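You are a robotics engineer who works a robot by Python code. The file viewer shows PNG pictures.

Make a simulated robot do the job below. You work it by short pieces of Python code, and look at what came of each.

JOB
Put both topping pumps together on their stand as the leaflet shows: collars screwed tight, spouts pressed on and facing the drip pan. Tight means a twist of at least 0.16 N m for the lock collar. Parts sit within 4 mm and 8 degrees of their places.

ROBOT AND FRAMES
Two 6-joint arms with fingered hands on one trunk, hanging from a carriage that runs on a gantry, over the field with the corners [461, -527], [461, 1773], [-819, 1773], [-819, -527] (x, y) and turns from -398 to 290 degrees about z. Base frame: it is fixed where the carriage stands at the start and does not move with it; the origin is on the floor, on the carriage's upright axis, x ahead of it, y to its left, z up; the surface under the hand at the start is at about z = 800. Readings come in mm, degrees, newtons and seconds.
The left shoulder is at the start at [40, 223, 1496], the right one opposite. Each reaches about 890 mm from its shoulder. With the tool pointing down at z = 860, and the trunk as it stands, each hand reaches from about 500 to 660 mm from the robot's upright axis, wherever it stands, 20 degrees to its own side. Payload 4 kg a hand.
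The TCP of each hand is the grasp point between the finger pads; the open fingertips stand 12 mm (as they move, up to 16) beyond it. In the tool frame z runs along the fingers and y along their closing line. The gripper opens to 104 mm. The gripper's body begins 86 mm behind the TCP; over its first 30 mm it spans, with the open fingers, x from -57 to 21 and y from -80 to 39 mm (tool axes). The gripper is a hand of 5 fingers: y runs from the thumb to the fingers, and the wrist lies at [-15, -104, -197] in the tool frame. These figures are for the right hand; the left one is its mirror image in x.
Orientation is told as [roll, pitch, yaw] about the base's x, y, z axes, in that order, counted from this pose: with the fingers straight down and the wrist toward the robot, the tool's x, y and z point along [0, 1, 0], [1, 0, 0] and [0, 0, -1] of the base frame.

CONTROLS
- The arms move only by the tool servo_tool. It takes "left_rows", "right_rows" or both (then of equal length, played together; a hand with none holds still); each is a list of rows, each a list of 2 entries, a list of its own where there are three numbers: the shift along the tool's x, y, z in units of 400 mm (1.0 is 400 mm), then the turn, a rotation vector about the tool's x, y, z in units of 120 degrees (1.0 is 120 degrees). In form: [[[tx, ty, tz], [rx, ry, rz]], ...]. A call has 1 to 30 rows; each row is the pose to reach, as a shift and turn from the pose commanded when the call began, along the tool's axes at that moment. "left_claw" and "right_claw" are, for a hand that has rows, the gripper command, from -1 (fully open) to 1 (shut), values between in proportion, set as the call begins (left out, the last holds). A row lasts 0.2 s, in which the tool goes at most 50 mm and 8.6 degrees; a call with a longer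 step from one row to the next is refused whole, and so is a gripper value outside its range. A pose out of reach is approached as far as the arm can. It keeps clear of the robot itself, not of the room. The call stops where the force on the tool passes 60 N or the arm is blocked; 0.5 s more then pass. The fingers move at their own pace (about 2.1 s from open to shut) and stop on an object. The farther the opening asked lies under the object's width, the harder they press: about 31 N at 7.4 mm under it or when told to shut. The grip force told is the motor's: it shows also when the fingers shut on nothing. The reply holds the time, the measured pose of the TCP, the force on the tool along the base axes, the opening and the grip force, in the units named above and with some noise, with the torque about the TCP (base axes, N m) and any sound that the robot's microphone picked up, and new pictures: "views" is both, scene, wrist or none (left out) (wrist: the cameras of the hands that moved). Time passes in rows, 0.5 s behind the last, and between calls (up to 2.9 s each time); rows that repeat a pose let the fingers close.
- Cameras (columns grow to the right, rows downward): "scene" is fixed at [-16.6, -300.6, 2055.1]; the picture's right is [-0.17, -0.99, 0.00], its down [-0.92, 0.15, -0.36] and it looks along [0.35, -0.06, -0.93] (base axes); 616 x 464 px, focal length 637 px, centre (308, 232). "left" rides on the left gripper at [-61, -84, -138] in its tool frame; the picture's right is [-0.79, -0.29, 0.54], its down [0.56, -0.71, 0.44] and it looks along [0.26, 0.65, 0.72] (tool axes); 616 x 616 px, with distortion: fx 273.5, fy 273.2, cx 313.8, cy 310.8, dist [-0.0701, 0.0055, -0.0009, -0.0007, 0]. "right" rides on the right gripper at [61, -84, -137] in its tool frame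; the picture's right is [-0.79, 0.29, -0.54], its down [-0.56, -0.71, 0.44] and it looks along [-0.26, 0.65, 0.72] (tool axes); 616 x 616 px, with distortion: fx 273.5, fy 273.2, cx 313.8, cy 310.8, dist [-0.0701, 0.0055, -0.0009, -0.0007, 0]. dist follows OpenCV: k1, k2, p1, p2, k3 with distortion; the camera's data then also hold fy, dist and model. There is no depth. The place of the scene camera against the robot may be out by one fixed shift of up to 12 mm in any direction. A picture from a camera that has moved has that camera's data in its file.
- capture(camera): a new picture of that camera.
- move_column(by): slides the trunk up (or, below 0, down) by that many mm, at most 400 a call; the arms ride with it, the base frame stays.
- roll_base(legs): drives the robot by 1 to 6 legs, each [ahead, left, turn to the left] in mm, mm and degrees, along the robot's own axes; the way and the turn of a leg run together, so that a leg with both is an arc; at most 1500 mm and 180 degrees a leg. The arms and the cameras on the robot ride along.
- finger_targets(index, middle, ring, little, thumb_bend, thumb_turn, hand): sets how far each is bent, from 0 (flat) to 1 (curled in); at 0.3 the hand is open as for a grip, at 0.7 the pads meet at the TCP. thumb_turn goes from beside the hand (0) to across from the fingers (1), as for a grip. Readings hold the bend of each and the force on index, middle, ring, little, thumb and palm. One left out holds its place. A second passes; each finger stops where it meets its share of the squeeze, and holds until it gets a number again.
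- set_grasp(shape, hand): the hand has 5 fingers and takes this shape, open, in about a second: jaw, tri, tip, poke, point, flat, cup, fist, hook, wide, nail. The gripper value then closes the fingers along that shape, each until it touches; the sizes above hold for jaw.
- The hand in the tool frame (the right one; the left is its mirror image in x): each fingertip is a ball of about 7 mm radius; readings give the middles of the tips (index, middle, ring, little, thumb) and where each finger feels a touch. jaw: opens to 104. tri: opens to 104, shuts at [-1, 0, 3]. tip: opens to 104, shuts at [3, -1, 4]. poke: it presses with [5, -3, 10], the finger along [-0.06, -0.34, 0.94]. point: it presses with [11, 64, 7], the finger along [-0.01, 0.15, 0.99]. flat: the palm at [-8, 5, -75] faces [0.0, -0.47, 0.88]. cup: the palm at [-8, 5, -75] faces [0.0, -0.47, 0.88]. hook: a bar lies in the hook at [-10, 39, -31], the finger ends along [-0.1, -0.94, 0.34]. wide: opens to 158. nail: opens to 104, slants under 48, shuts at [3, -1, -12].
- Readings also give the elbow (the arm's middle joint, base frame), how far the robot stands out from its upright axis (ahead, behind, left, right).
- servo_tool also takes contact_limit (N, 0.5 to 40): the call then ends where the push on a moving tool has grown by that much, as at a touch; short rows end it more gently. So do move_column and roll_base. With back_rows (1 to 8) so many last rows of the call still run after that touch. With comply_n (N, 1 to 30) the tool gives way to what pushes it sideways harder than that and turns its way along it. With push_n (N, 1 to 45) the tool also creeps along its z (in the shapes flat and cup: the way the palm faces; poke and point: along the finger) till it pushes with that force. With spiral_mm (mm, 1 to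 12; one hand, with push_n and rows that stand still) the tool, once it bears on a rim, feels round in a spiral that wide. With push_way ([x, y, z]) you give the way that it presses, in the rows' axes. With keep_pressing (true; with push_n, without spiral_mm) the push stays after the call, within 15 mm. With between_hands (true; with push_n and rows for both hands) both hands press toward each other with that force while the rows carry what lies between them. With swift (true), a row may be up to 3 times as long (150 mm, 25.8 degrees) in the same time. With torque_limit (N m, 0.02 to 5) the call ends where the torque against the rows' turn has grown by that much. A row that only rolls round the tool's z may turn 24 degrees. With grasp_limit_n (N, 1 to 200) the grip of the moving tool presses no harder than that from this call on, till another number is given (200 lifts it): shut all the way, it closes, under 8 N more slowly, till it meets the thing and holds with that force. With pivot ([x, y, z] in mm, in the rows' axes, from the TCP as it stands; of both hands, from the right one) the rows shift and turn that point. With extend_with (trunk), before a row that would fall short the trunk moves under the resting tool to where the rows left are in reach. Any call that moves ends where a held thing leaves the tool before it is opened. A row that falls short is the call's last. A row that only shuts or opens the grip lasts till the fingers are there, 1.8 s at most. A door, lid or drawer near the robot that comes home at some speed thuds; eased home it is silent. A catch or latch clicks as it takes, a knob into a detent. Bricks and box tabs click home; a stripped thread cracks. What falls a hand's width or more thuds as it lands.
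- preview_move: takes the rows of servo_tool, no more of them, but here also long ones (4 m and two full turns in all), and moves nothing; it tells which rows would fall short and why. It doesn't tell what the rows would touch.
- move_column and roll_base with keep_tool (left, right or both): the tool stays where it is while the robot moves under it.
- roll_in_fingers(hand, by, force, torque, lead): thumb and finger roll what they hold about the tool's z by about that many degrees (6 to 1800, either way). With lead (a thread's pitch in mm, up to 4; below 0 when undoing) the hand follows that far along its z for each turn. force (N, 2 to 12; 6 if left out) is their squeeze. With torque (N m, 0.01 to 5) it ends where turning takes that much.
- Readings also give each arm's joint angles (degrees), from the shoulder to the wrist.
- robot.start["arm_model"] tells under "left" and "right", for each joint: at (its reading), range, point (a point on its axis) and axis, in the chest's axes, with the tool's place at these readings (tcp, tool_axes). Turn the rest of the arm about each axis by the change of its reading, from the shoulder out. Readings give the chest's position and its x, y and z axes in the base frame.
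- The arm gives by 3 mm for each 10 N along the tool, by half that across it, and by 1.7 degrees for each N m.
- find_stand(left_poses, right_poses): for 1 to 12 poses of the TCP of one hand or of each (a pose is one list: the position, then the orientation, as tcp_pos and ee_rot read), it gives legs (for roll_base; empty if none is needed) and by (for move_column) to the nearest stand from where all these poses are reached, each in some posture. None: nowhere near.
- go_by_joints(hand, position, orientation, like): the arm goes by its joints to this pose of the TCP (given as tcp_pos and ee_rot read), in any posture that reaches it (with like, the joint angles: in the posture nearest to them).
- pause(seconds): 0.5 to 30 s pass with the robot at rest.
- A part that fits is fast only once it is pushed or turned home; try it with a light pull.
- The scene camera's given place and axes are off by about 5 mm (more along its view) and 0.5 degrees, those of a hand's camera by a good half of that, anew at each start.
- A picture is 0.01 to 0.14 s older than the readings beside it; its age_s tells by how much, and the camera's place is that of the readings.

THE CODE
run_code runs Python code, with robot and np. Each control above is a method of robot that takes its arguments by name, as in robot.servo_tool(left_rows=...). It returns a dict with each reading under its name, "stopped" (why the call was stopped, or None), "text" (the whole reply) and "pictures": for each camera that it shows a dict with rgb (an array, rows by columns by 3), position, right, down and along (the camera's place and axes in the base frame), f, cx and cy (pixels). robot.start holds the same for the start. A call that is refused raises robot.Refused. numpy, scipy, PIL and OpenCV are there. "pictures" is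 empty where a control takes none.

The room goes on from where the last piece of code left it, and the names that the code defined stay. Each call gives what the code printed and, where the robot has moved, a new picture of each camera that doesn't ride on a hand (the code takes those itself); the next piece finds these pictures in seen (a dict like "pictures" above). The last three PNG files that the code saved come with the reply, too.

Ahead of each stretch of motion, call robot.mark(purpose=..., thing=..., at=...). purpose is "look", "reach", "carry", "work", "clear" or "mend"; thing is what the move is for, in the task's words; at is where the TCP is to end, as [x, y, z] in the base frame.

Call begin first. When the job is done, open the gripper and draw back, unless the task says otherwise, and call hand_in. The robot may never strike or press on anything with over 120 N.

Request:
begin()

```text
The code runs in /workdir/runs/start0.
time: 0.0
left_tcp_pos: [593.0, 424.9, 1093.7]
left_ee_rot: [-0.1, 0.0, -0.1]
left_contact_force: [0.4, -0.3, 0.4]
left_wrist_torque: [0.01, 0.04, 0.0]
left_gripper_width: 103.6
left_gripper_force: 0.0
left_shape: jaw
left_bend: [0.3, 0.3, 0.3, 0.3, 0.3, 0.98]
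left_finger forces: [0.0, 0.0, 0.1, 0.0, 0.0, 0.0]
left_fingertips: [[-10.6, 58.5, 2.3], [9.9, 59.1, 3.9], [31.0, 58.6, -0.5], [55.8, 55.1, -18.4], [-0.1, -58.9, 2.4]]
left_joint angles: [22.4, 23.1, 0.0, 86.5, 23.5, -72.1, -1.4]
left_elbow: [187.5, 356.6, 1214.7]
right_tcp_pos: [328.3, -372.4, 1091.2]
right_ee_rot: [-0.1, 0.0, 0.0]
right_contact_force: [-0.7, -1.0, -0.7]
right_wrist_torque: [0.0, 0.03, -0.03]
right_gripper_width: 103.7
right_gripper_force: 0.1
right_shape: jaw
right_bend: [0.3, 0.3, 0.3, 0.3, 0.3, 0.98]
right_finger forces: [0.0, 0.0, 0.0, 0.1, 0.1, 0.0]
right_fingertips: [[11.1, 58.0, 3.2], [-9.7, 58.5, 4.2], [-31.1, 59.3, 0.0], [-56.0, 55.1, -18.0], [-0.3, -59.6, 1.8]]
right_joint angles: [-44.1, 61.0, 0.0, 135.4, 10.1, -50.2, 54.1]
right_elbow: [-52.8, -522.6, 1355.5]
trunk travel left (down, up): [-749.0, 51.0]
robot x, y, heading: [2.5, 5.3, -0.1]
stands out: [668.0, 132.0, 487.0, 606.0]
chest position: [0.1, -0.5, 1496.2]
chest axes: [[1.0, 0.0, 0.0], [0.0, 1.0, 0.0], [0.0, 0.0, 1.0]]
at 0 s; pictures: scene
```

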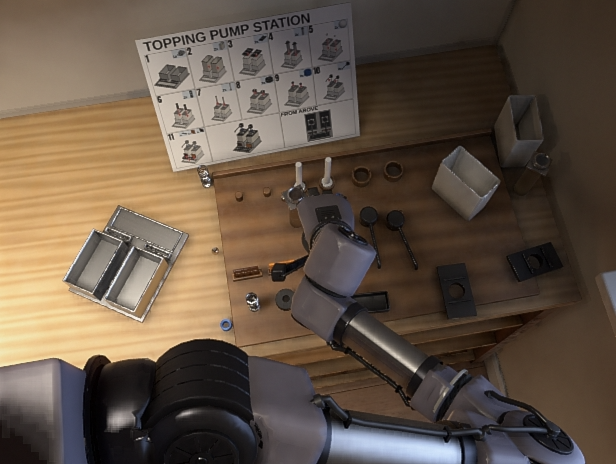

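```python
from PIL import Image
import cv2, json
def save(p,name,scale=1,crop=None):
    im=Image.fromarray(p['rgb'] if isinstance(p,dict) else p)
    if crop: im=im.crop(crop)
    if scale!=1: im=im.resize((int(im.width*scale),int(im.height*scale)),Image.LANCZOS)
    im.save(name)
print(robot.start.keys())
for c in ['scene','left','right']:
    r=robot.capture(camera=c)
    p=r['pictures'][c]
    print(c,{k:v for k,v in p.items() if k!='rgb'})
    globals()['p0_'+c]=p
save(p0_scene,'s.png',2.5)
save(p0_left,'l.png',2)
save(p0_right,'r.png',2)
print(robot.start['arm_model'])
```

```text
dict_keys(['stopped', 'text', 'time', 'left_tcp_pos', 'left_ee_rot', 'left_contact_force', 'left_wrist_torque', 'left_gripper_width', 'left_gripper_force', 'left_shape', 'left_bend', 'left_finger forces', 'left_fingertips', 'left_joint angles', 'left_elbow', 'right_tcp_pos', 'right_ee_rot', 'right_contact_force', 'right_wrist_torque', 'right_gripper_width', 'right_gripper_force', 'right_shape', 'right_bend', 'right_finger forces', 'right_fingertips', 'right_joint angles', 'right_elbow', 'trunk travel left (down, up)', 'robot x, y, heading', 'stands out', 'chest position', 'chest axes', 'pictures', 'arm_model'])
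scene {'position': array([ -16.6, -300.6, 2055.1]), 'right': array([-0.1656, -0.9862,  0.    ]), 'down': array([-0.9202,  0.1545, -0.3596]), 'along': array([ 0.3546, -0.0596, -0.9331]), 'f': 637.4, 'cx': 308.0, 'cy': 232.0, 'age_s': 0.139}
left {'position': array([ 507.3,  363.1, 1229.6]), 'right': array([-0.2894, -0.7884, -0.5429]), 'down': array([-0.7063,  0.5586, -0.4347]), 'along': array([ 0.646 ,  0.2577, -0.7185]), 'f': 273.5, 'cx': 313.8, 'cy': 310.8, 'fy': 273.2, 'dist': array([-0.0701,  0.0055, -0.0009, -0.0007,  0.    ]), 'model': 'radial', 'age_s': 0.137}
right {'position': array([ 243.8, -310.5, 1230.7]), 'right': array([ 0.2888, -0.7887,  0.5427]), 'down': array([-0.7062, -0.5583, -0.4355]), 'along': array([ 0.6464, -0.2576, -0.7182]), 'f': 273.5, 'cx': 313.8, 'cy': 310.8, 'fy': 273.2, 'dist': array([-0.0701,  0.0055, -0.0009, -0.0007,  0.    ]), 'model': 'radial', 'age_s': 0.125}
{'left': {'at': [22.4, 23.06, 0.0, 86.46, 23.47, -72.14, -1.44], 'range': [[-66.0, 170.0], [-23.0, 147.0], [0.0, 0.0], [2.0, 144.0], [-164.0, 164.0], [-115.0, 115.0], [-172.0, 172.0]], 'point': [[40.0, 152.4, 0.0], [40.0, 223.0, 0.0], [76.2, 263.4, -87.8], [188.7, 357.8, -281.2], [290.9, 372.0, -275.2], [488.0, 439.6, -207.3], [521.1, 439.6, -251.2]], 'axis': [[0.0, -1.0, 0.0], [0.9245, 0.0, 0.3811], [0.0, 0.0, 0.0], [0.1493, -0.9201, -0.3622], [-0.9444, -0.0242, -0.3279], [0.0202, -0.9997, 0.0154], [-0.602, 0.0001, 0.7985]], 'slides': [False, False, False, False, False, False, False], 'tcp': [592.4, 424.6, -404.5], 'tool_axes': [[-0.0001, 1.0, -0.0002], [1.0, 0.0001, 0.0002], [0.0002, -0.0002, -1.0]]}, 'right': {'at': [-44.14, 60.95, 0.0, 135.4, 10.11, -50.16, 54.14], 'range': [[-66.0, 170.0], [-23.0, 147.0], [0.0, 0.0], [2.0, 144.0], [-164.0, 164.0], [-115.0, 115.0], [-172.0, 172.0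]], 'point': [[40.0, -152.3, 0.0], [40.0, -223.0, 0.0], [5.1, -313.2, -36.0], [-54.6, -523.8, -141.0], [27.3, -480.9, -187.2], [224.2, -386.8, -207.3], [257.3, -386.8, -251.2]], 'axis': [[0.0, -1.0, 0.0], [-0.7177, 0.0, 0.6964], [0.0, 0.0, 0.0], [0.6088, -0.4855, 0.6274], [0.7447, 0.6224, -0.2409], [0.6474, -0.5858, 0.4876], [0.6018, 0.0002, -0.7987]], 'slides': [False, False, False, False, False, False, False], 'tcp': [328.6, -371.8, -404.5], 'tool_axes': [[-0.0001, 1.0, 0.0002], [1.0, 0.0001, 0.0], [0.0, 0.0002, -1.0]]}}
at 0 s; pictures: s.png, l.png, r.png
```

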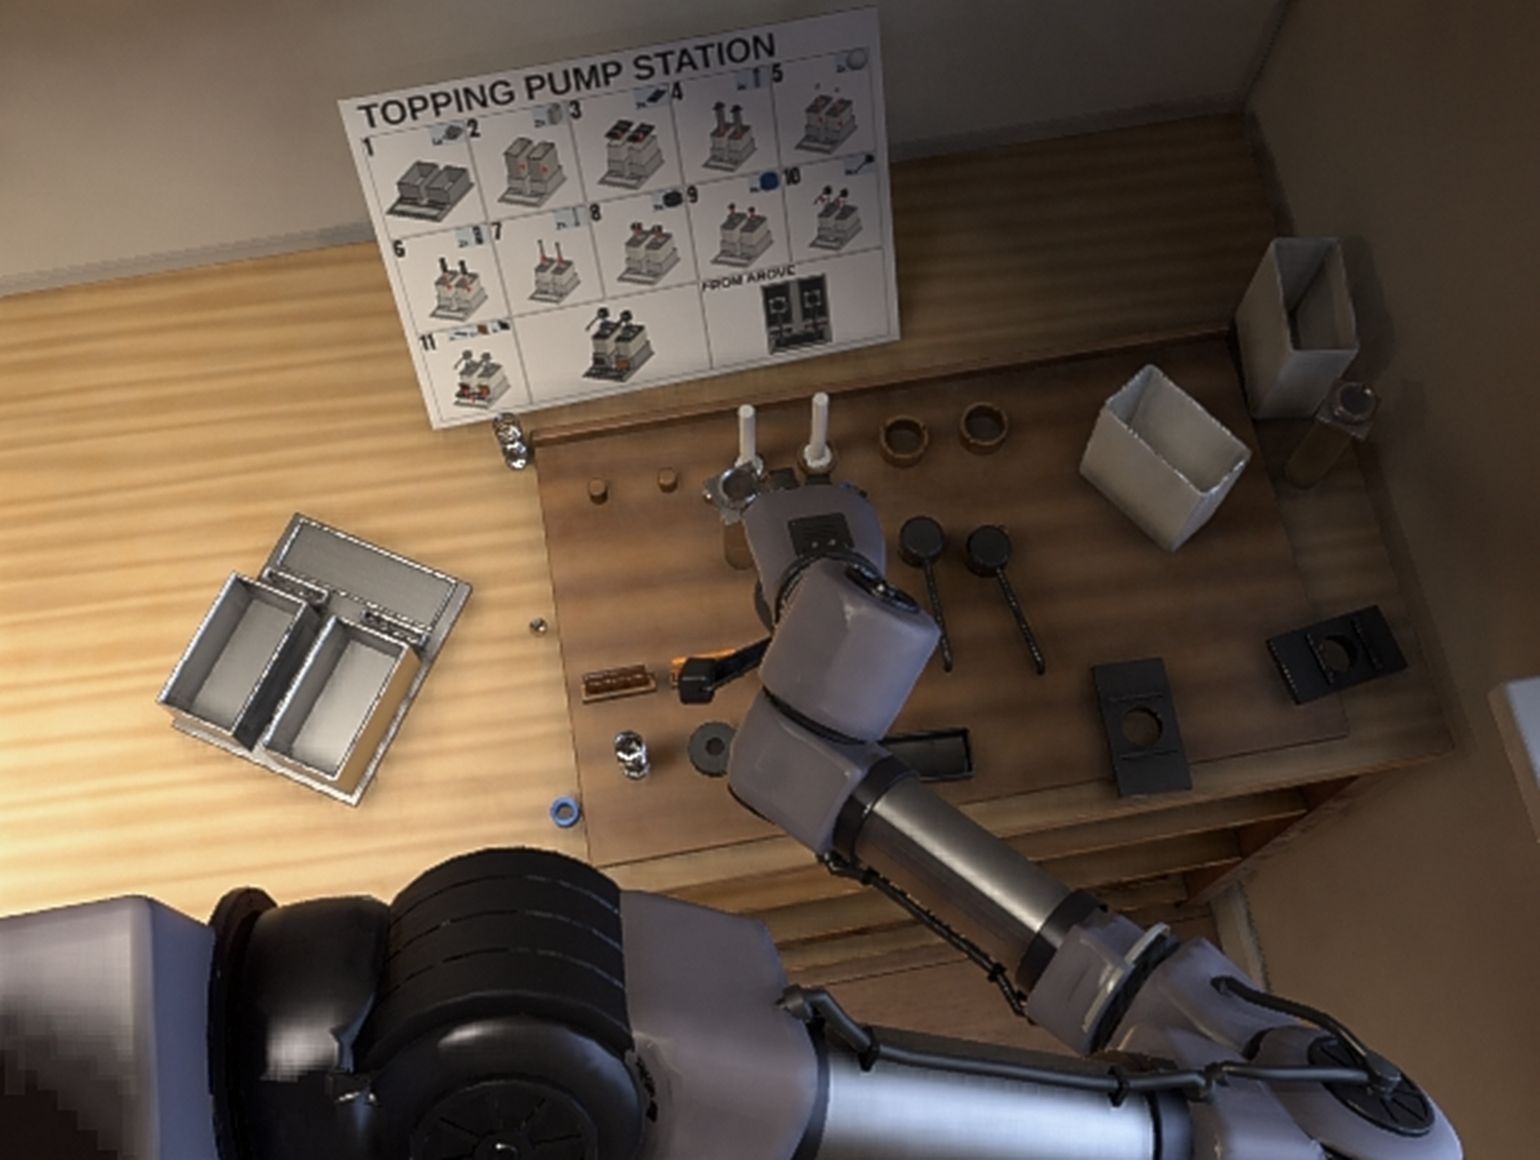

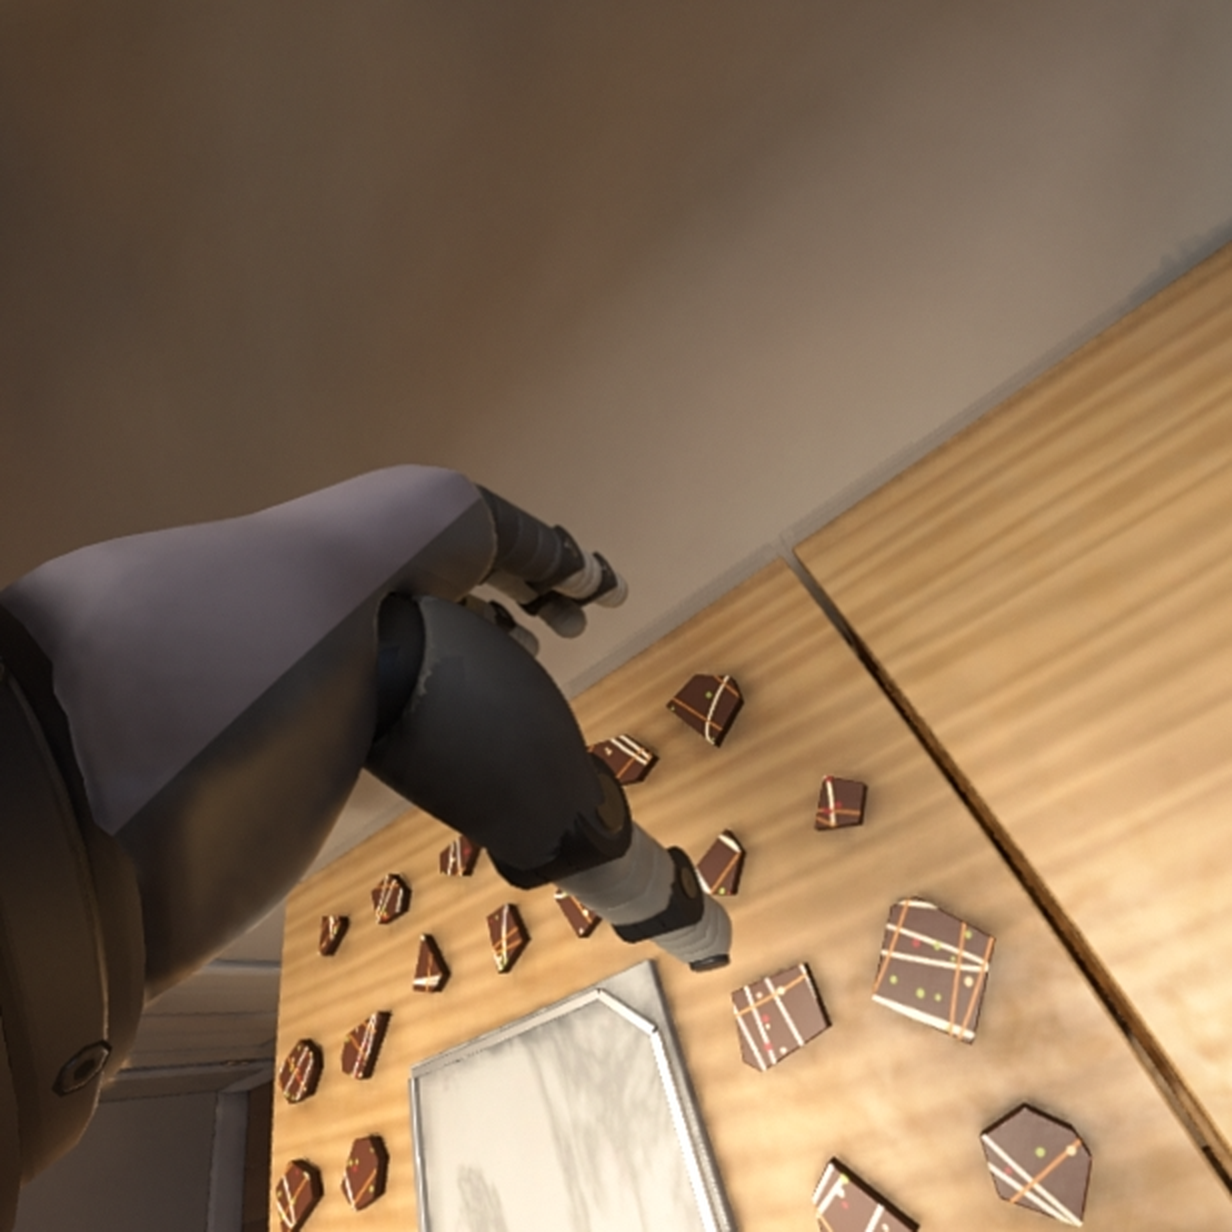

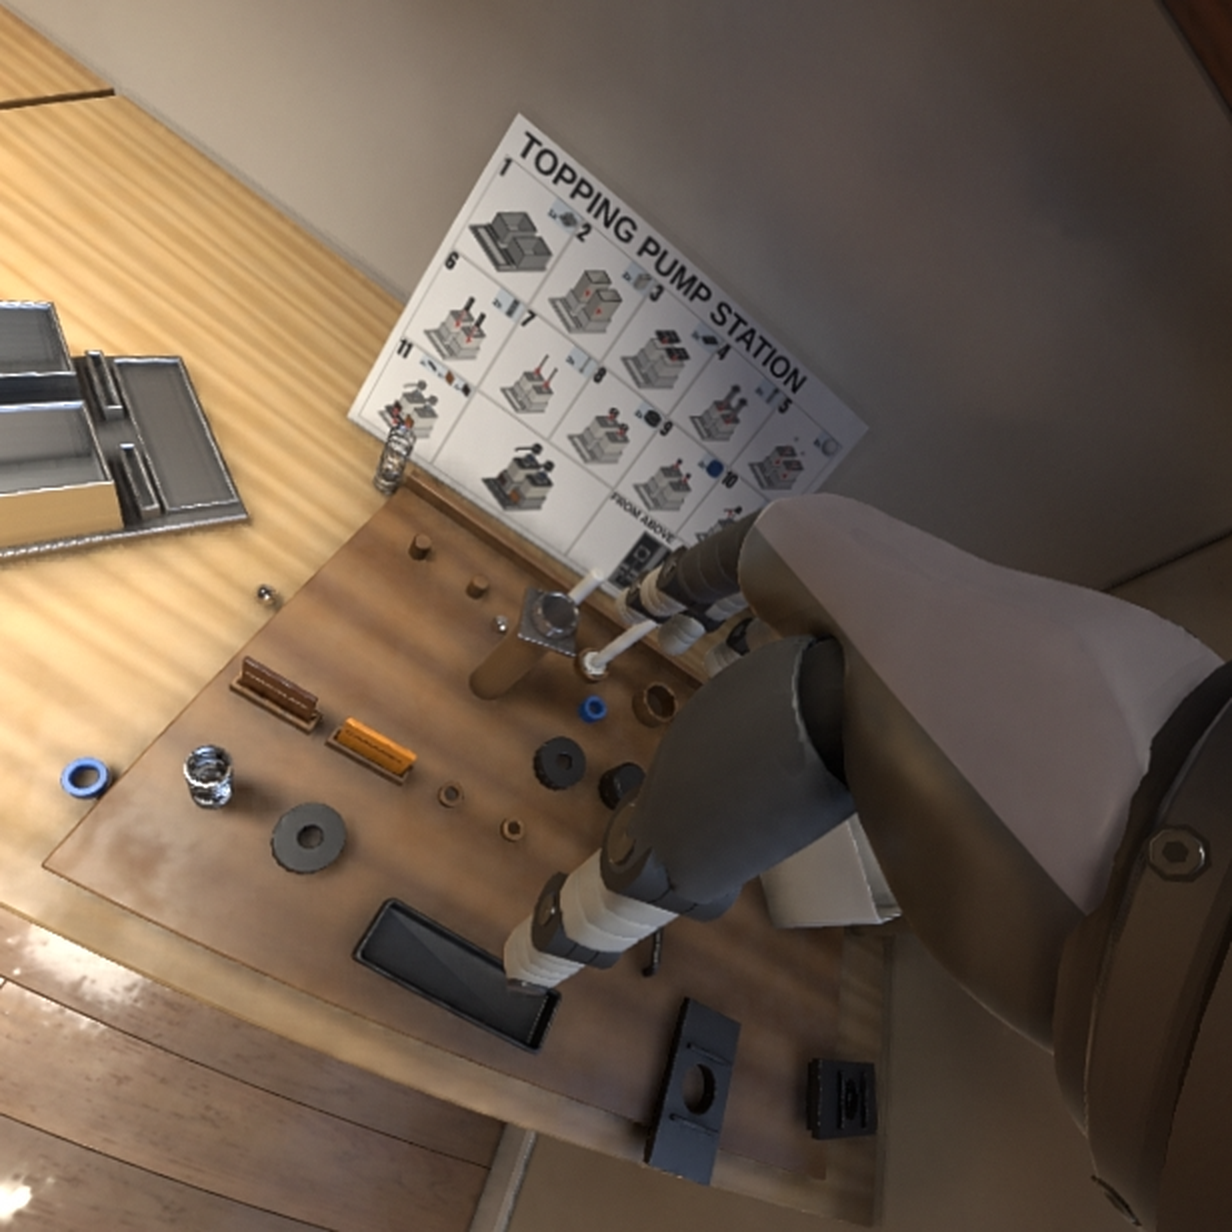

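```python
import time
def avg(c,n=8):
    acc=None
    for i in range(n):
        p=robot.capture(camera=c)['pictures'][c]
        acc=p['rgb'].astype(float) if acc is None else acc+p['rgb']
    q=dict(p); q['rgb']=np.clip(acc/n+0.5,0,255).astype(np.uint8); q['f32']=acc/n
    return q
t=time.time()
S0=avg('scene'); R0=avg('right')
print(time.time()-t)
save(S0,'s.png',6,(130,0,370,180))
save(R0,'r.png',5.5,(165,50,445,320))
```

```text
10.966918706893921
at 0 s; pictures: s.png, r.png
```

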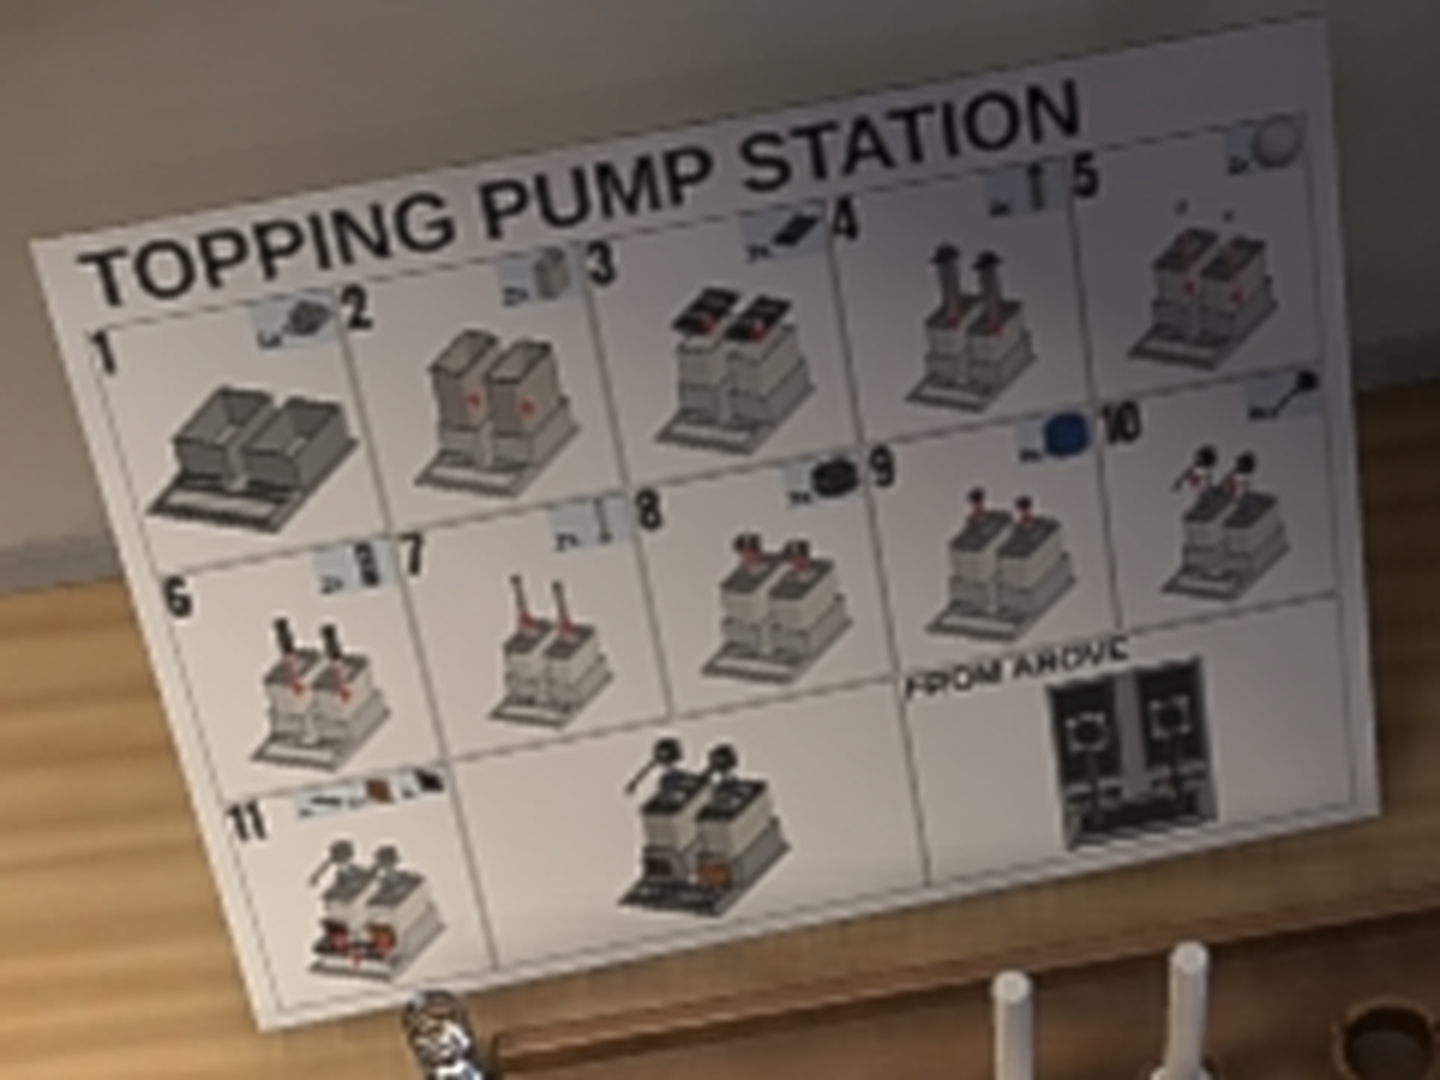

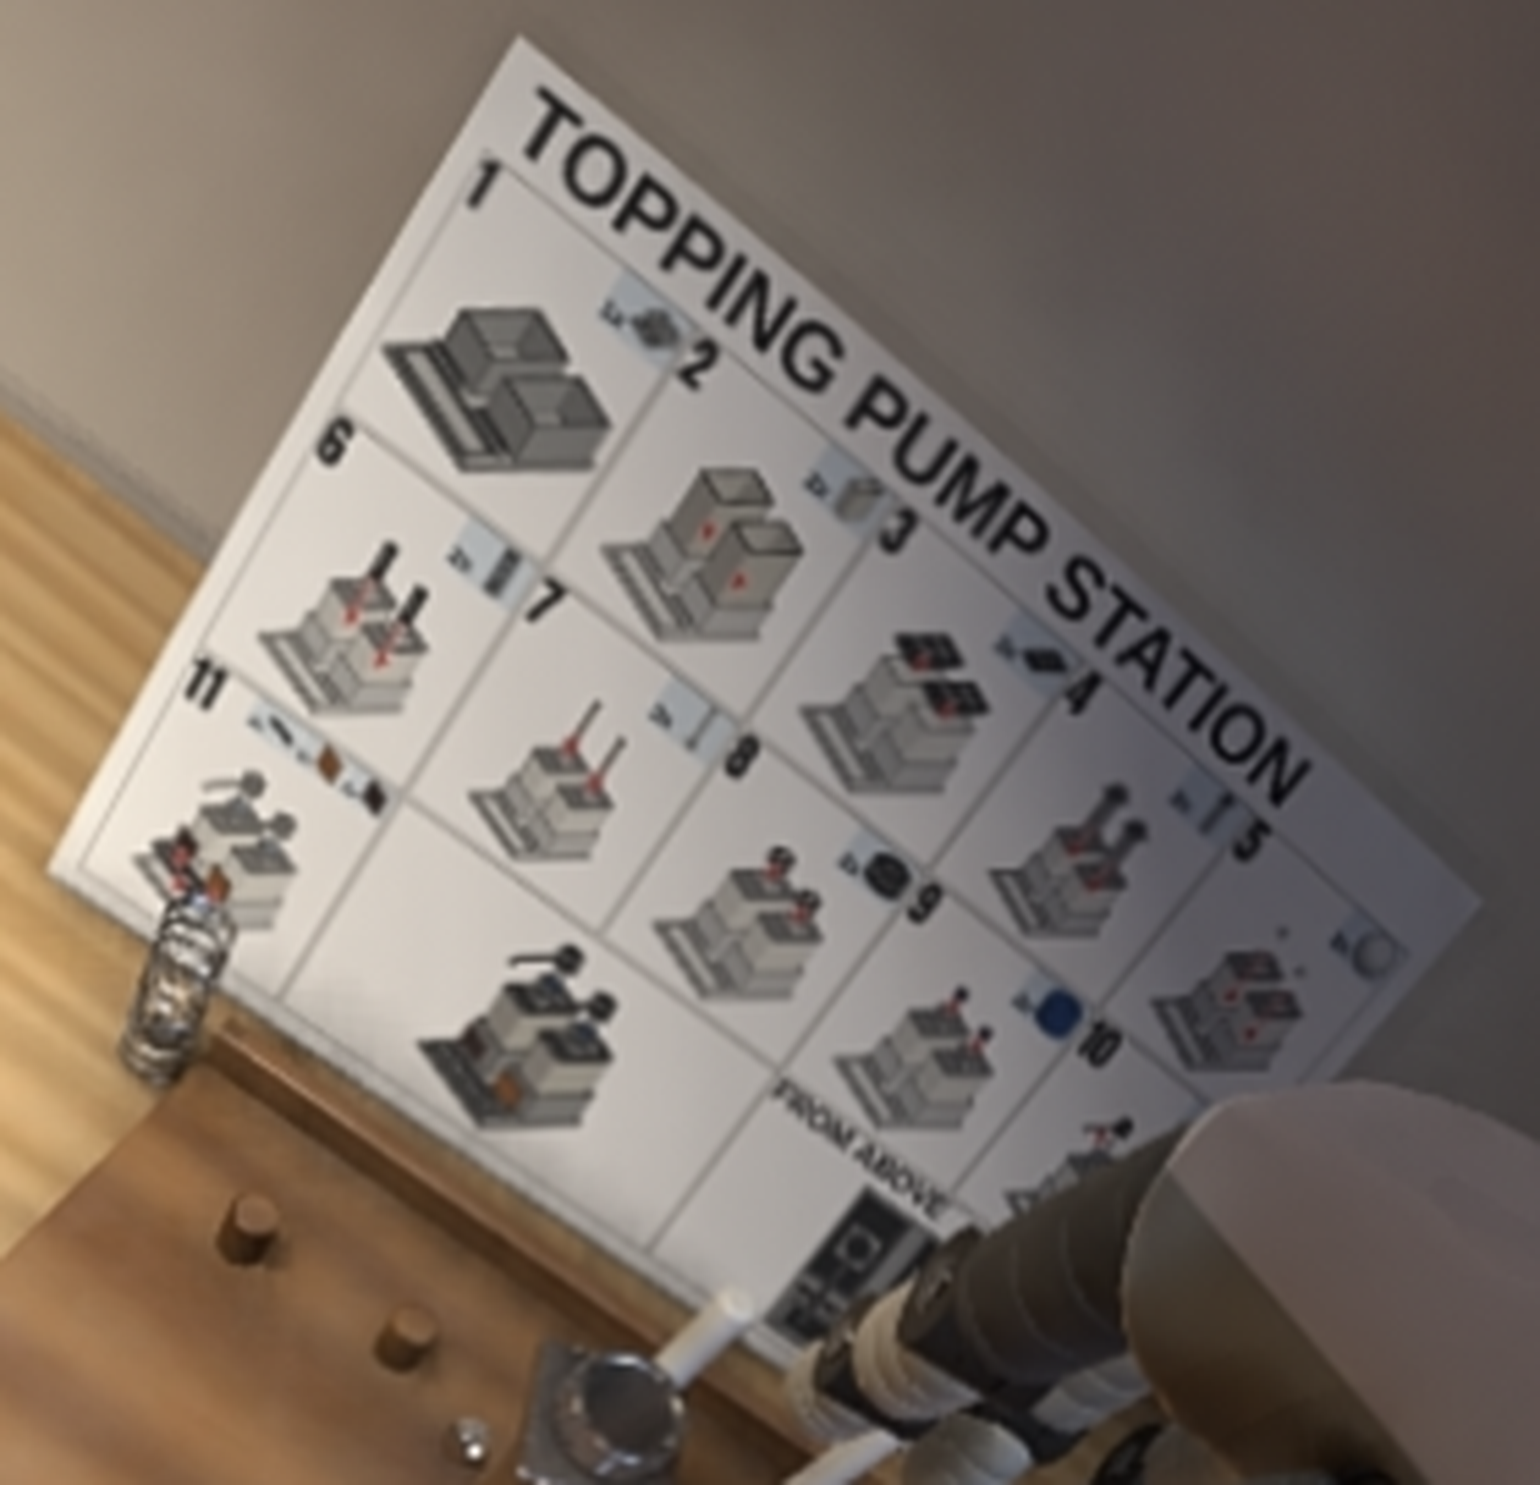

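```python
def gam(p,g=0.7):
    a=p['f32'] if 'f32' in p else p['rgb'].astype(float)
    return (255*(np.clip(a,0,255)/255)**g).astype(np.uint8)
save(gam(S0),'s.png',6,(180,140,430,350))
save(gam(S0),'s2.png',6,(400,80,600,330))
save(gam(R0,0.8),'r.png',4,(0,200,370,560))
```

```text
at 0 s; pictures: s.png, s2.png, r.png
```

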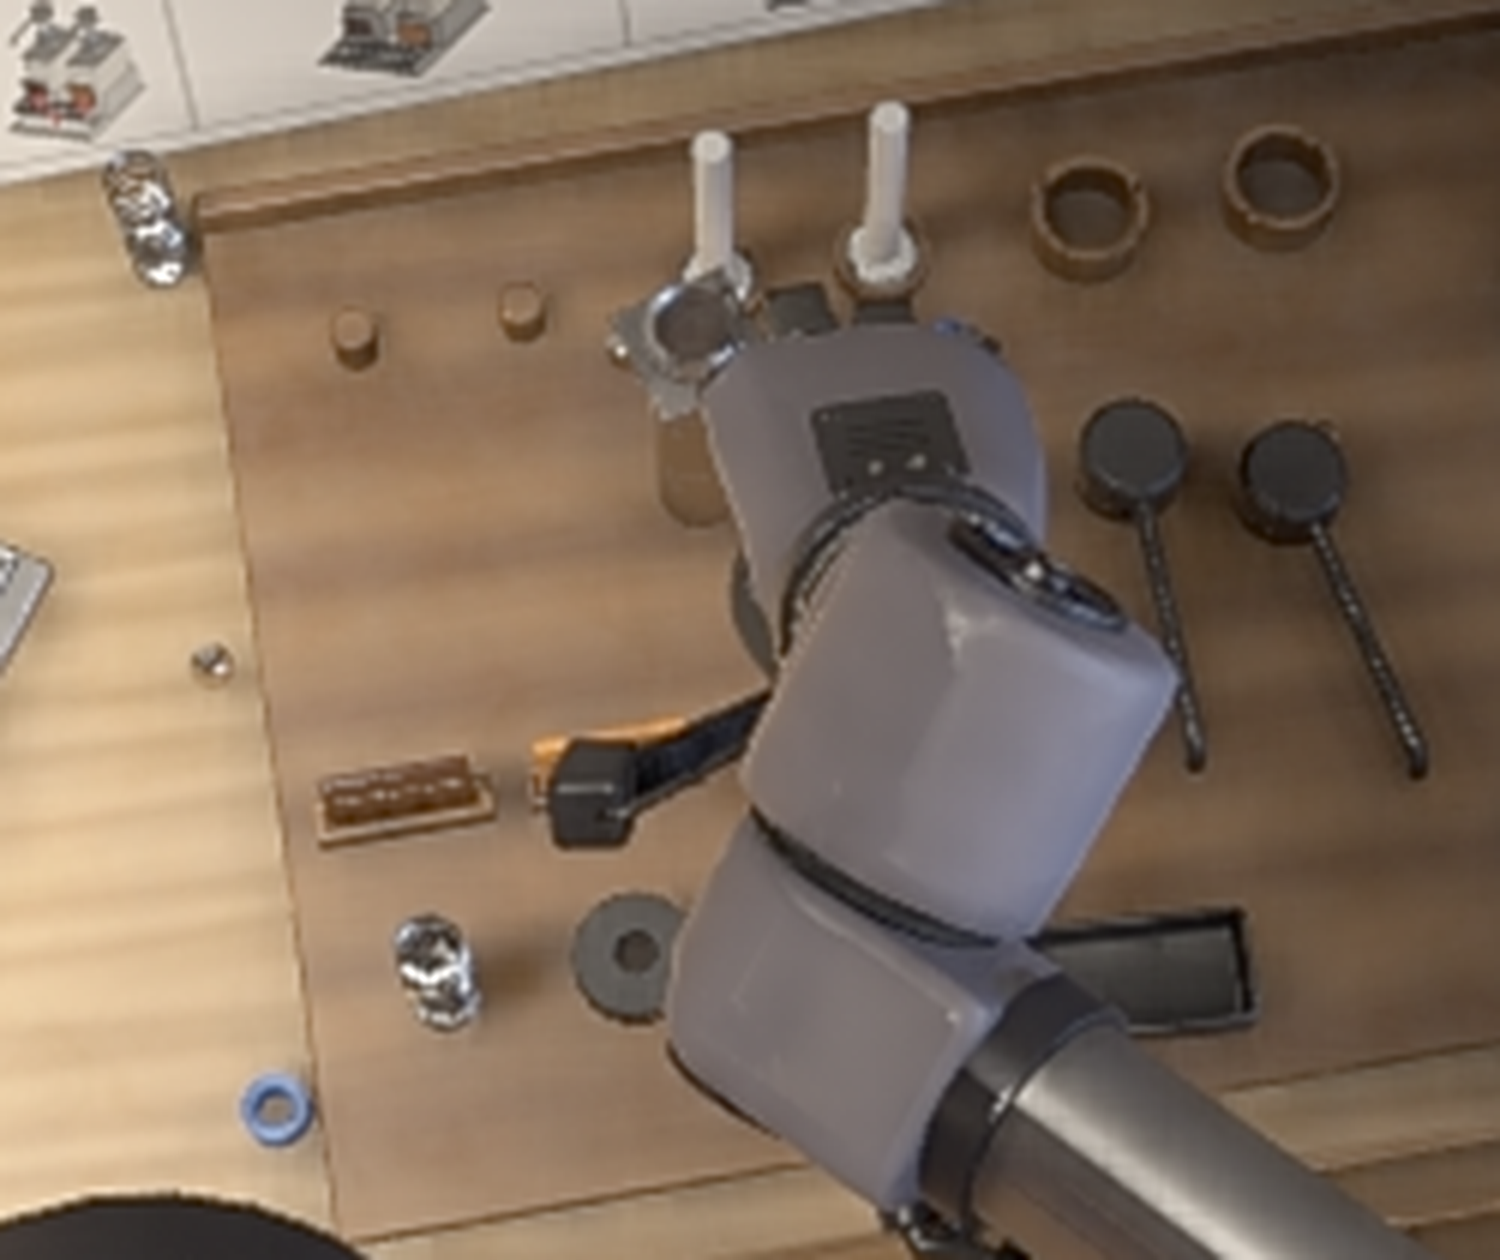

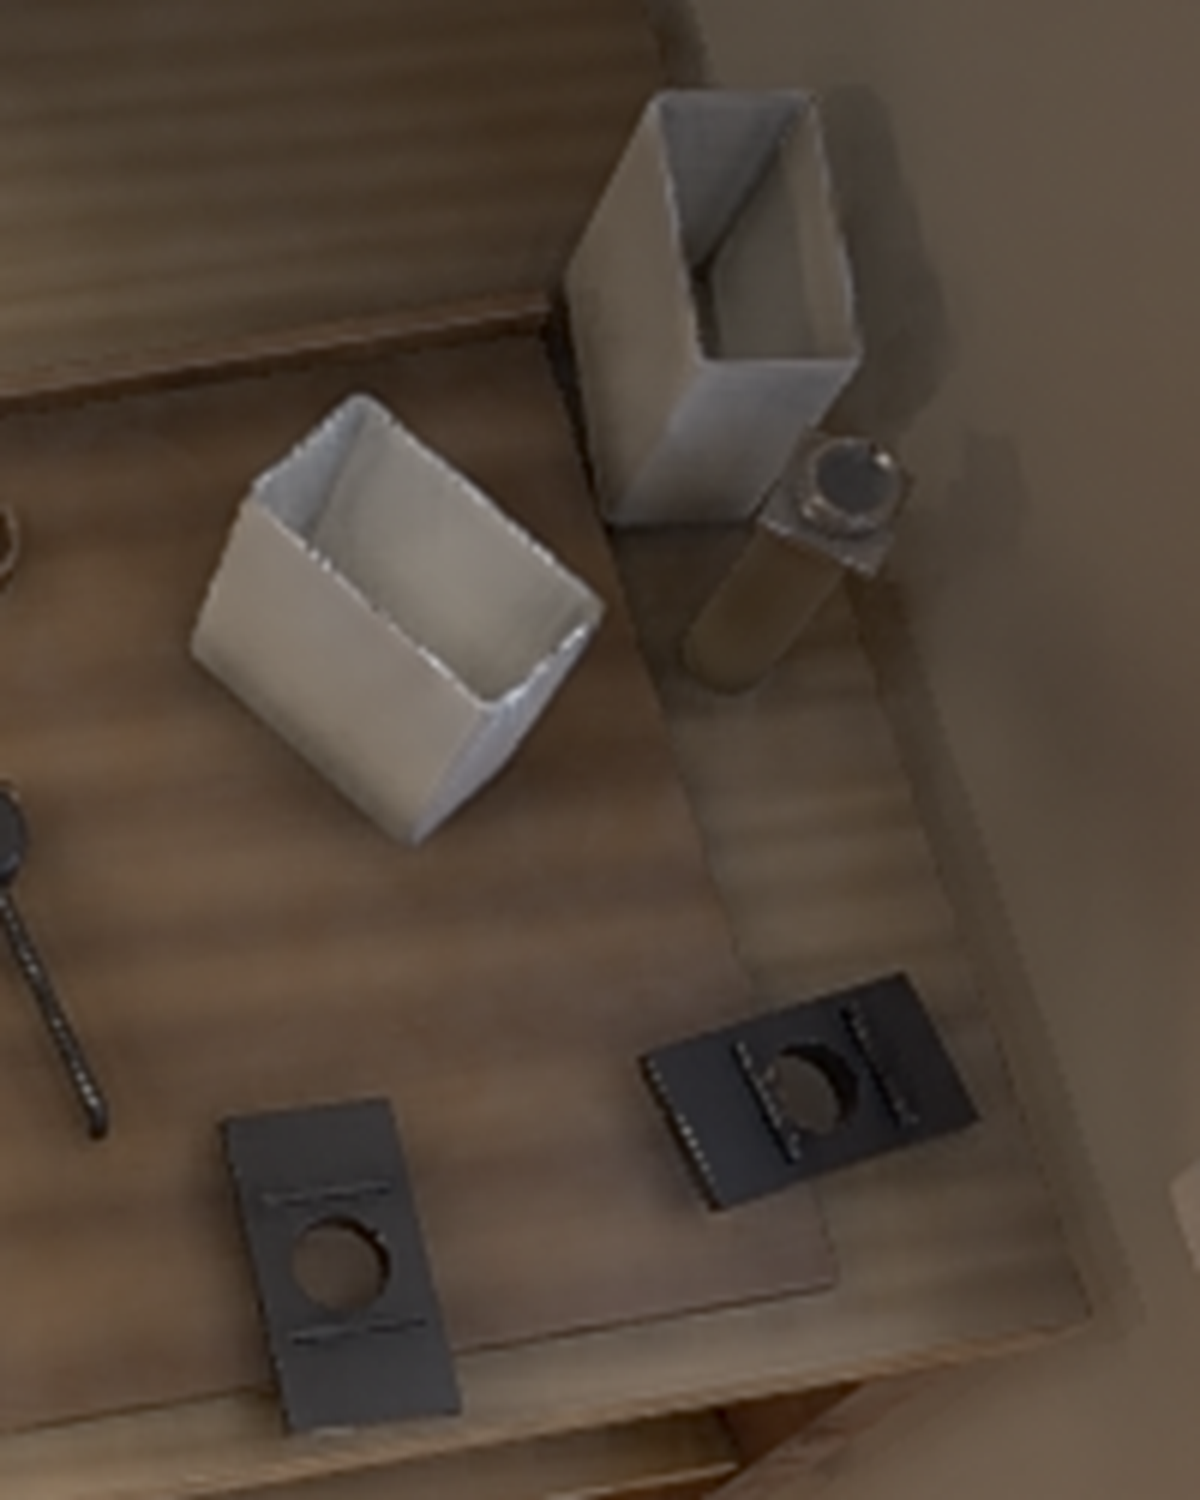

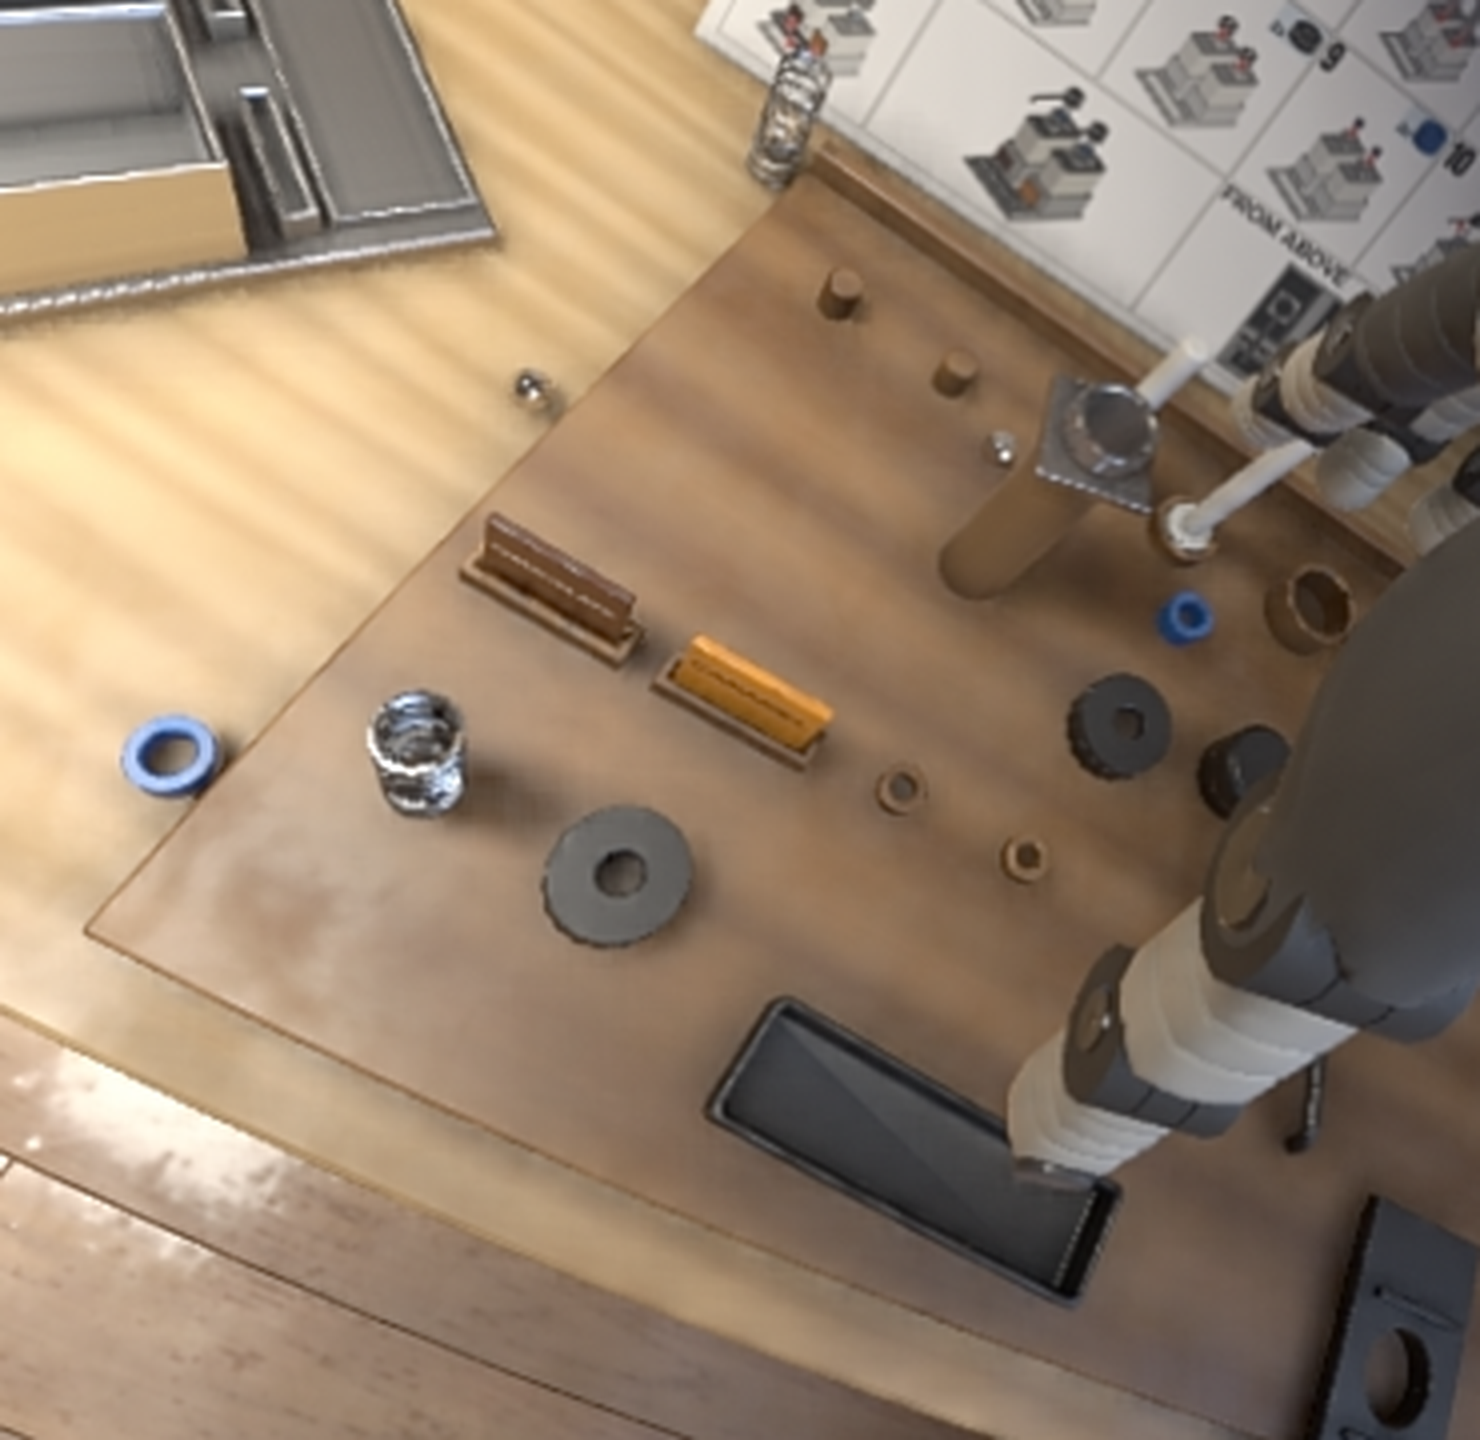

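```python
lib = r'''
import numpy as np, cv2
from PIL import Image, ImageDraw
from scipy.spatial.transform import Rotation as Rot
from scipy.optimize import least_squares
np.set_printoptions(precision=1,suppress=True,linewidth=160)
def Kd(p):
    return np.array([[p['f'],0,p['cx']],[0,p.get('fy',p['f']),p['cy']],[0,0,1.]]), np.array(p.get('dist',np.zeros(5)),float)
def Rc(p): return np.array([p['right'],p['down'],p['along']],float)
def ray(p,uv):
    K,d=Kd(p)
    x=cv2.undistortPointsIter(np.array(uv,float).reshape(-1,1,2),K,d,None,None,(3,100,1e-9)).reshape(-1,2)
    v=np.c_[x,np.ones(len(x))]@Rc(p)
    v/=np.linalg.norm(v,axis=1)[:,None]
    return v[0] if np.ndim(uv)==1 else v
def proj(p,X):
    K,d=Kd(p); X=np.array(X,float)
    c=(X.reshape(-1,3)-p['position'])@Rc(p).T
    uv=cv2.projectPoints(c,np.zeros(3),np.zeros(3),K,d)[0].reshape(-1,2)
    return uv[0] if X.ndim==1 else uv
def onz(p,uv,z):
    v=ray(p,uv); o=np.array(p['position'],float)
    t=(z-o[2])/v[...,2]
    return o+v*(t[...,None] if np.ndim(t) else t)
def tri(*obs):
    A=np.zeros((3,3)); b=np.zeros(3)
    for p,uv in obs:
        v=ray(p,uv); M=np.eye(3)-np.outer(v,v); A+=M; b+=M@p['position']
    X=np.linalg.solve(A,b)
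    return X,[float(np.round(np.linalg.norm(proj(p,X)-uv),2)) for p,uv in obs]
R0T=np.array([[0,1,0],[1,0,0],[0,0,-1.]]).T
def rpy2R(e): return Rot.from_euler('xyz',e,degrees=True).as_matrix()@R0T
def R2rpy(R): return Rot.from_matrix(R@R0T.T).as_euler('xyz',degrees=True)
def zoom(p,box,scale,name=None,g=0.75,pts=None,lines=None,grid=10):
    a=p['f32'] if 'f32' in p else p['rgb'].astype(float)
    a=(255*(np.clip(a,0,255)/255)**g).astype(np.uint8)
    x0,y0,x1,y1=[int(v) for v in box]
    im=Image.fromarray(a).crop((x0,y0,x1,y1)).resize((int((x1-x0)*scale),int((y1-y0)*scale)),Image.BICUBIC)
    d=ImageDraw.Draw(im)
    T=lambda u,v:((u-x0+0.5)*scale,(v-y0+0.5)*scale)
    if grid:
        for u in range((x0//grid+1)*grid,x1,grid):
            X=T(u,0)[0]; d.line([(X,0),(X,8)],fill=(255,255,0)); d.text((X+2,8),str(u),fill=(255,255,0))
        for v in range((y0//grid+1)*grid,y1,grid):
            Y=T(0,v)[1]; d.line([(0,Y),(8,Y)],fill=(255,255,0)); d.text((10,Y-5),str(v),fill=(255,255,0))
    if pts is not None:
        for q in np.array(pts,float).reshape(-1,3):
            X,Y=T(*proj(p,q)); d.ellipse([X-2,Y-2,X+2,Y+2],fill=(255,0,0))
    if lines is not None:
        cols=[(255,0,0),(0,255,0),(0,200,255),(255,0,255),(255,255,0)]
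        for i,L in enumerate(lines):
            uv=proj(p,np.array(L,float)); d.line([T(*q) for q in uv],fill=cols[i%5],width=1)
    if name: im.save(name)
    return im
def circ(c,r,n=48):
    t=np.linspace(0,2*np.pi,n+1); return np.array(c,float)+np.c_[r*np.cos(t),r*np.sin(t),0*t]
def rect(c,a,b,yaw,n=6):
    u=np.array([np.cos(np.radians(yaw)),np.sin(np.radians(yaw)),0]); v=np.array([-u[1],u[0],0])
    C=[np.array(c,float)+sa*a/2*u+sb*b/2*v for sa,sb in [(1,1),(1,-1),(-1,-1),(-1,1),(1,1)]]
    return np.concatenate([np.linspace(C[i],C[i+1],n) for i in range(4)])
def ortho(p,z,x0,x1,y0,y1,s=4,name=None,g=0.75,grid=20,lines=None):
    # top view: up=+x, left=+y
    H=int((x1-x0)*s); W=int((y1-y0)*s)
    xs=x1-(np.arange(H)+.5)/s; ys=y1-(np.arange(W)+.5)/s
    X=np.stack(np.broadcast_arrays(xs[:,None],ys[None,:],np.float64(z)),-1).reshape(-1,3)
    c=(X-p['position'])@Rc(p).T; K,d=Kd(p)
    xn=c[:,0]/c[:,2]; yn=c[:,1]/c[:,2]; r2=xn*xn+yn*yn; k=1+d[0]*r2+d[1]*r2*r2
    xd=xn*k+2*d[2]*xn*yn+d[3]*(r2+2*xn*xn); yd=yn*k+d[2]*(r2+2*yn*yn)+2*d[3]*xn*yn
    u=(K[0,0]*xd+K[0,2]).reshape(H,W).astype(np.float32); v=(K[1,1]*yd+K[1,2]).reshape(H,W).astype(np.float32)
    u[(c[:,2]<1).reshape(H,W)]=-10
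    a=p['f32'] if 'f32' in p else p['rgb'].astype(float)
    a=(255*(np.clip(a,0,255)/255)**g).astype(np.float32)
    im=Image.fromarray(np.clip(cv2.remap(a,u,v,cv2.INTER_CUBIC),0,255).astype(np.uint8)); dr=ImageDraw.Draw(im)
    if grid:
        for x in range(int(np.ceil(x0/grid))*grid,int(x1),grid):
            Y=(x1-x)*s; dr.line([(0,Y),(8,Y)],fill=(255,255,0)); dr.text((10,Y-5),str(x),fill=(255,255,0))
            for y in range(int(np.ceil(y0/grid))*grid,int(y1),grid):
                Xp=(y1-y)*s; dr.ellipse([Xp-1,Y-1,Xp+1,Y+1],fill=(0,255,255))
        for y in range(int(np.ceil(y0/grid))*grid,int(y1),grid):
            Xp=(y1-y)*s; dr.line([(Xp,0),(Xp,8)],fill=(255,255,0)); dr.text((Xp-8,10),str(y),fill=(255,255,0))
    if lines is not None:
        for L in lines: dr.line([((y1-q[1])*s,(x1-q[0])*s) for q in L],fill=(255,0,0))
    if name: im.save(name)
    return im
'''
open('lib.py','w').write(lib); exec(lib)
def S(x,y,x0=180,y0=140,s=6): return np.array([x0+x/s-.5,y0+y/s-.5])
def Rr(x,y): return np.array([x/4-.5,200+y/4-.5])
for n,a,b in [('ball1',S(212,662),Rr(533,388)),('blue1',S(275,1105),Rr(170,752)),('collar1',S(635,952),Rr(620,872)),('board corner',S(342,1240),Rr(87,932)),
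  ('peg1',S(354,330),Rr(845,284)),('peg2',S(521,303),Rr(960,365)),('cyl1 top',S(693,325),Rr(1118,422)),('plunger1 top',S(712,146),Rr(1191,352)),('spring1 top',S(432,952),Rr(415,735)),('spring2top',S(137,185),Rr(803,70)),
  ('ring holder',S(1090,207),Rr(1315,600)),('label brown TL',S(322,780),Rr(490,518)),('label brown TR',S(466,757),Rr(634,596)),('stand corner',np.array([188.5,233.3]),Rr(497,240)),('pan corner',S(1245,910),Rr(1122,1188)),('pan c2',S(1258,1022),Rr(1078,1302)),('ball2',S(622,347),Rr(1001,447)),
  ('leaf TL',np.array([134.5,39.8]),np.array([259.2,56.2])),('leaf TR',np.array([350.5,2.5]),np.array([434,213.5])),('leaf BL',np.array([173,171.3]),np.array([173,208.5]))]:
    print(n,*tri((S0,a),(R0,b)))
ortho(S0,800,130,760,-940,130,1.5,'o.png',grid=50)
```

```text
ball1 [ 459.1 -177.9  771. ] [2.37, 3.34]
blue1 [ 280.3 -192.   838.8] [2.67, 4.71]
collar1 [ 288.2 -311.4  938.6] [0.6, 1.12]
board corner [ 234.4 -208.1  841.4] [2.14, 3.96]
peg1 [ 578.8 -245.6  782.2] [0.36, 0.48]
peg2 [ 584.8 -309.6  771.5] [0.72, 0.74]
cyl1 top [ 498.2 -365.4  916.2] [2.18, 2.81]
plunger1 top [ 575.5 -384.1  889.1] [2.2, 2.49]
spring1 top [ 300.5 -252.3  917.1] [2.68, 5.14]
spring2top [ 616.5 -180.2  846.8] [0.41, 0.54]
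ring holder [ 565.9 -520.4  807.8] [3.05, 3.13]
label brown TL [ 379.9 -218.2  850.7] [3.49, 5.74]
label brown TR [ 391.1 -264.8  820.8] [2.88, 4.38]
stand corner [ 504.  -126.5  776.4] [2.37, 3.28]
pan corner [ 288.5 -507.2  846.6] [3.2, 5.06]
pan c2 [ 252.3 -503.2  849.7] [2.38, 4.0]
ball2 [ 563.2 -346.6  764.2] [2.01, 2.15]
leaf TL [ 804.7 -105.7 1056. ] [0.99, 1.18]
leaf TR [ 818.3 -531.1 1057. ] [3.36, 3.1]
leaf BL [ 662.6 -107.5  773.7] [0.79, 0.94]
at 0 s; pictures: o.png
```

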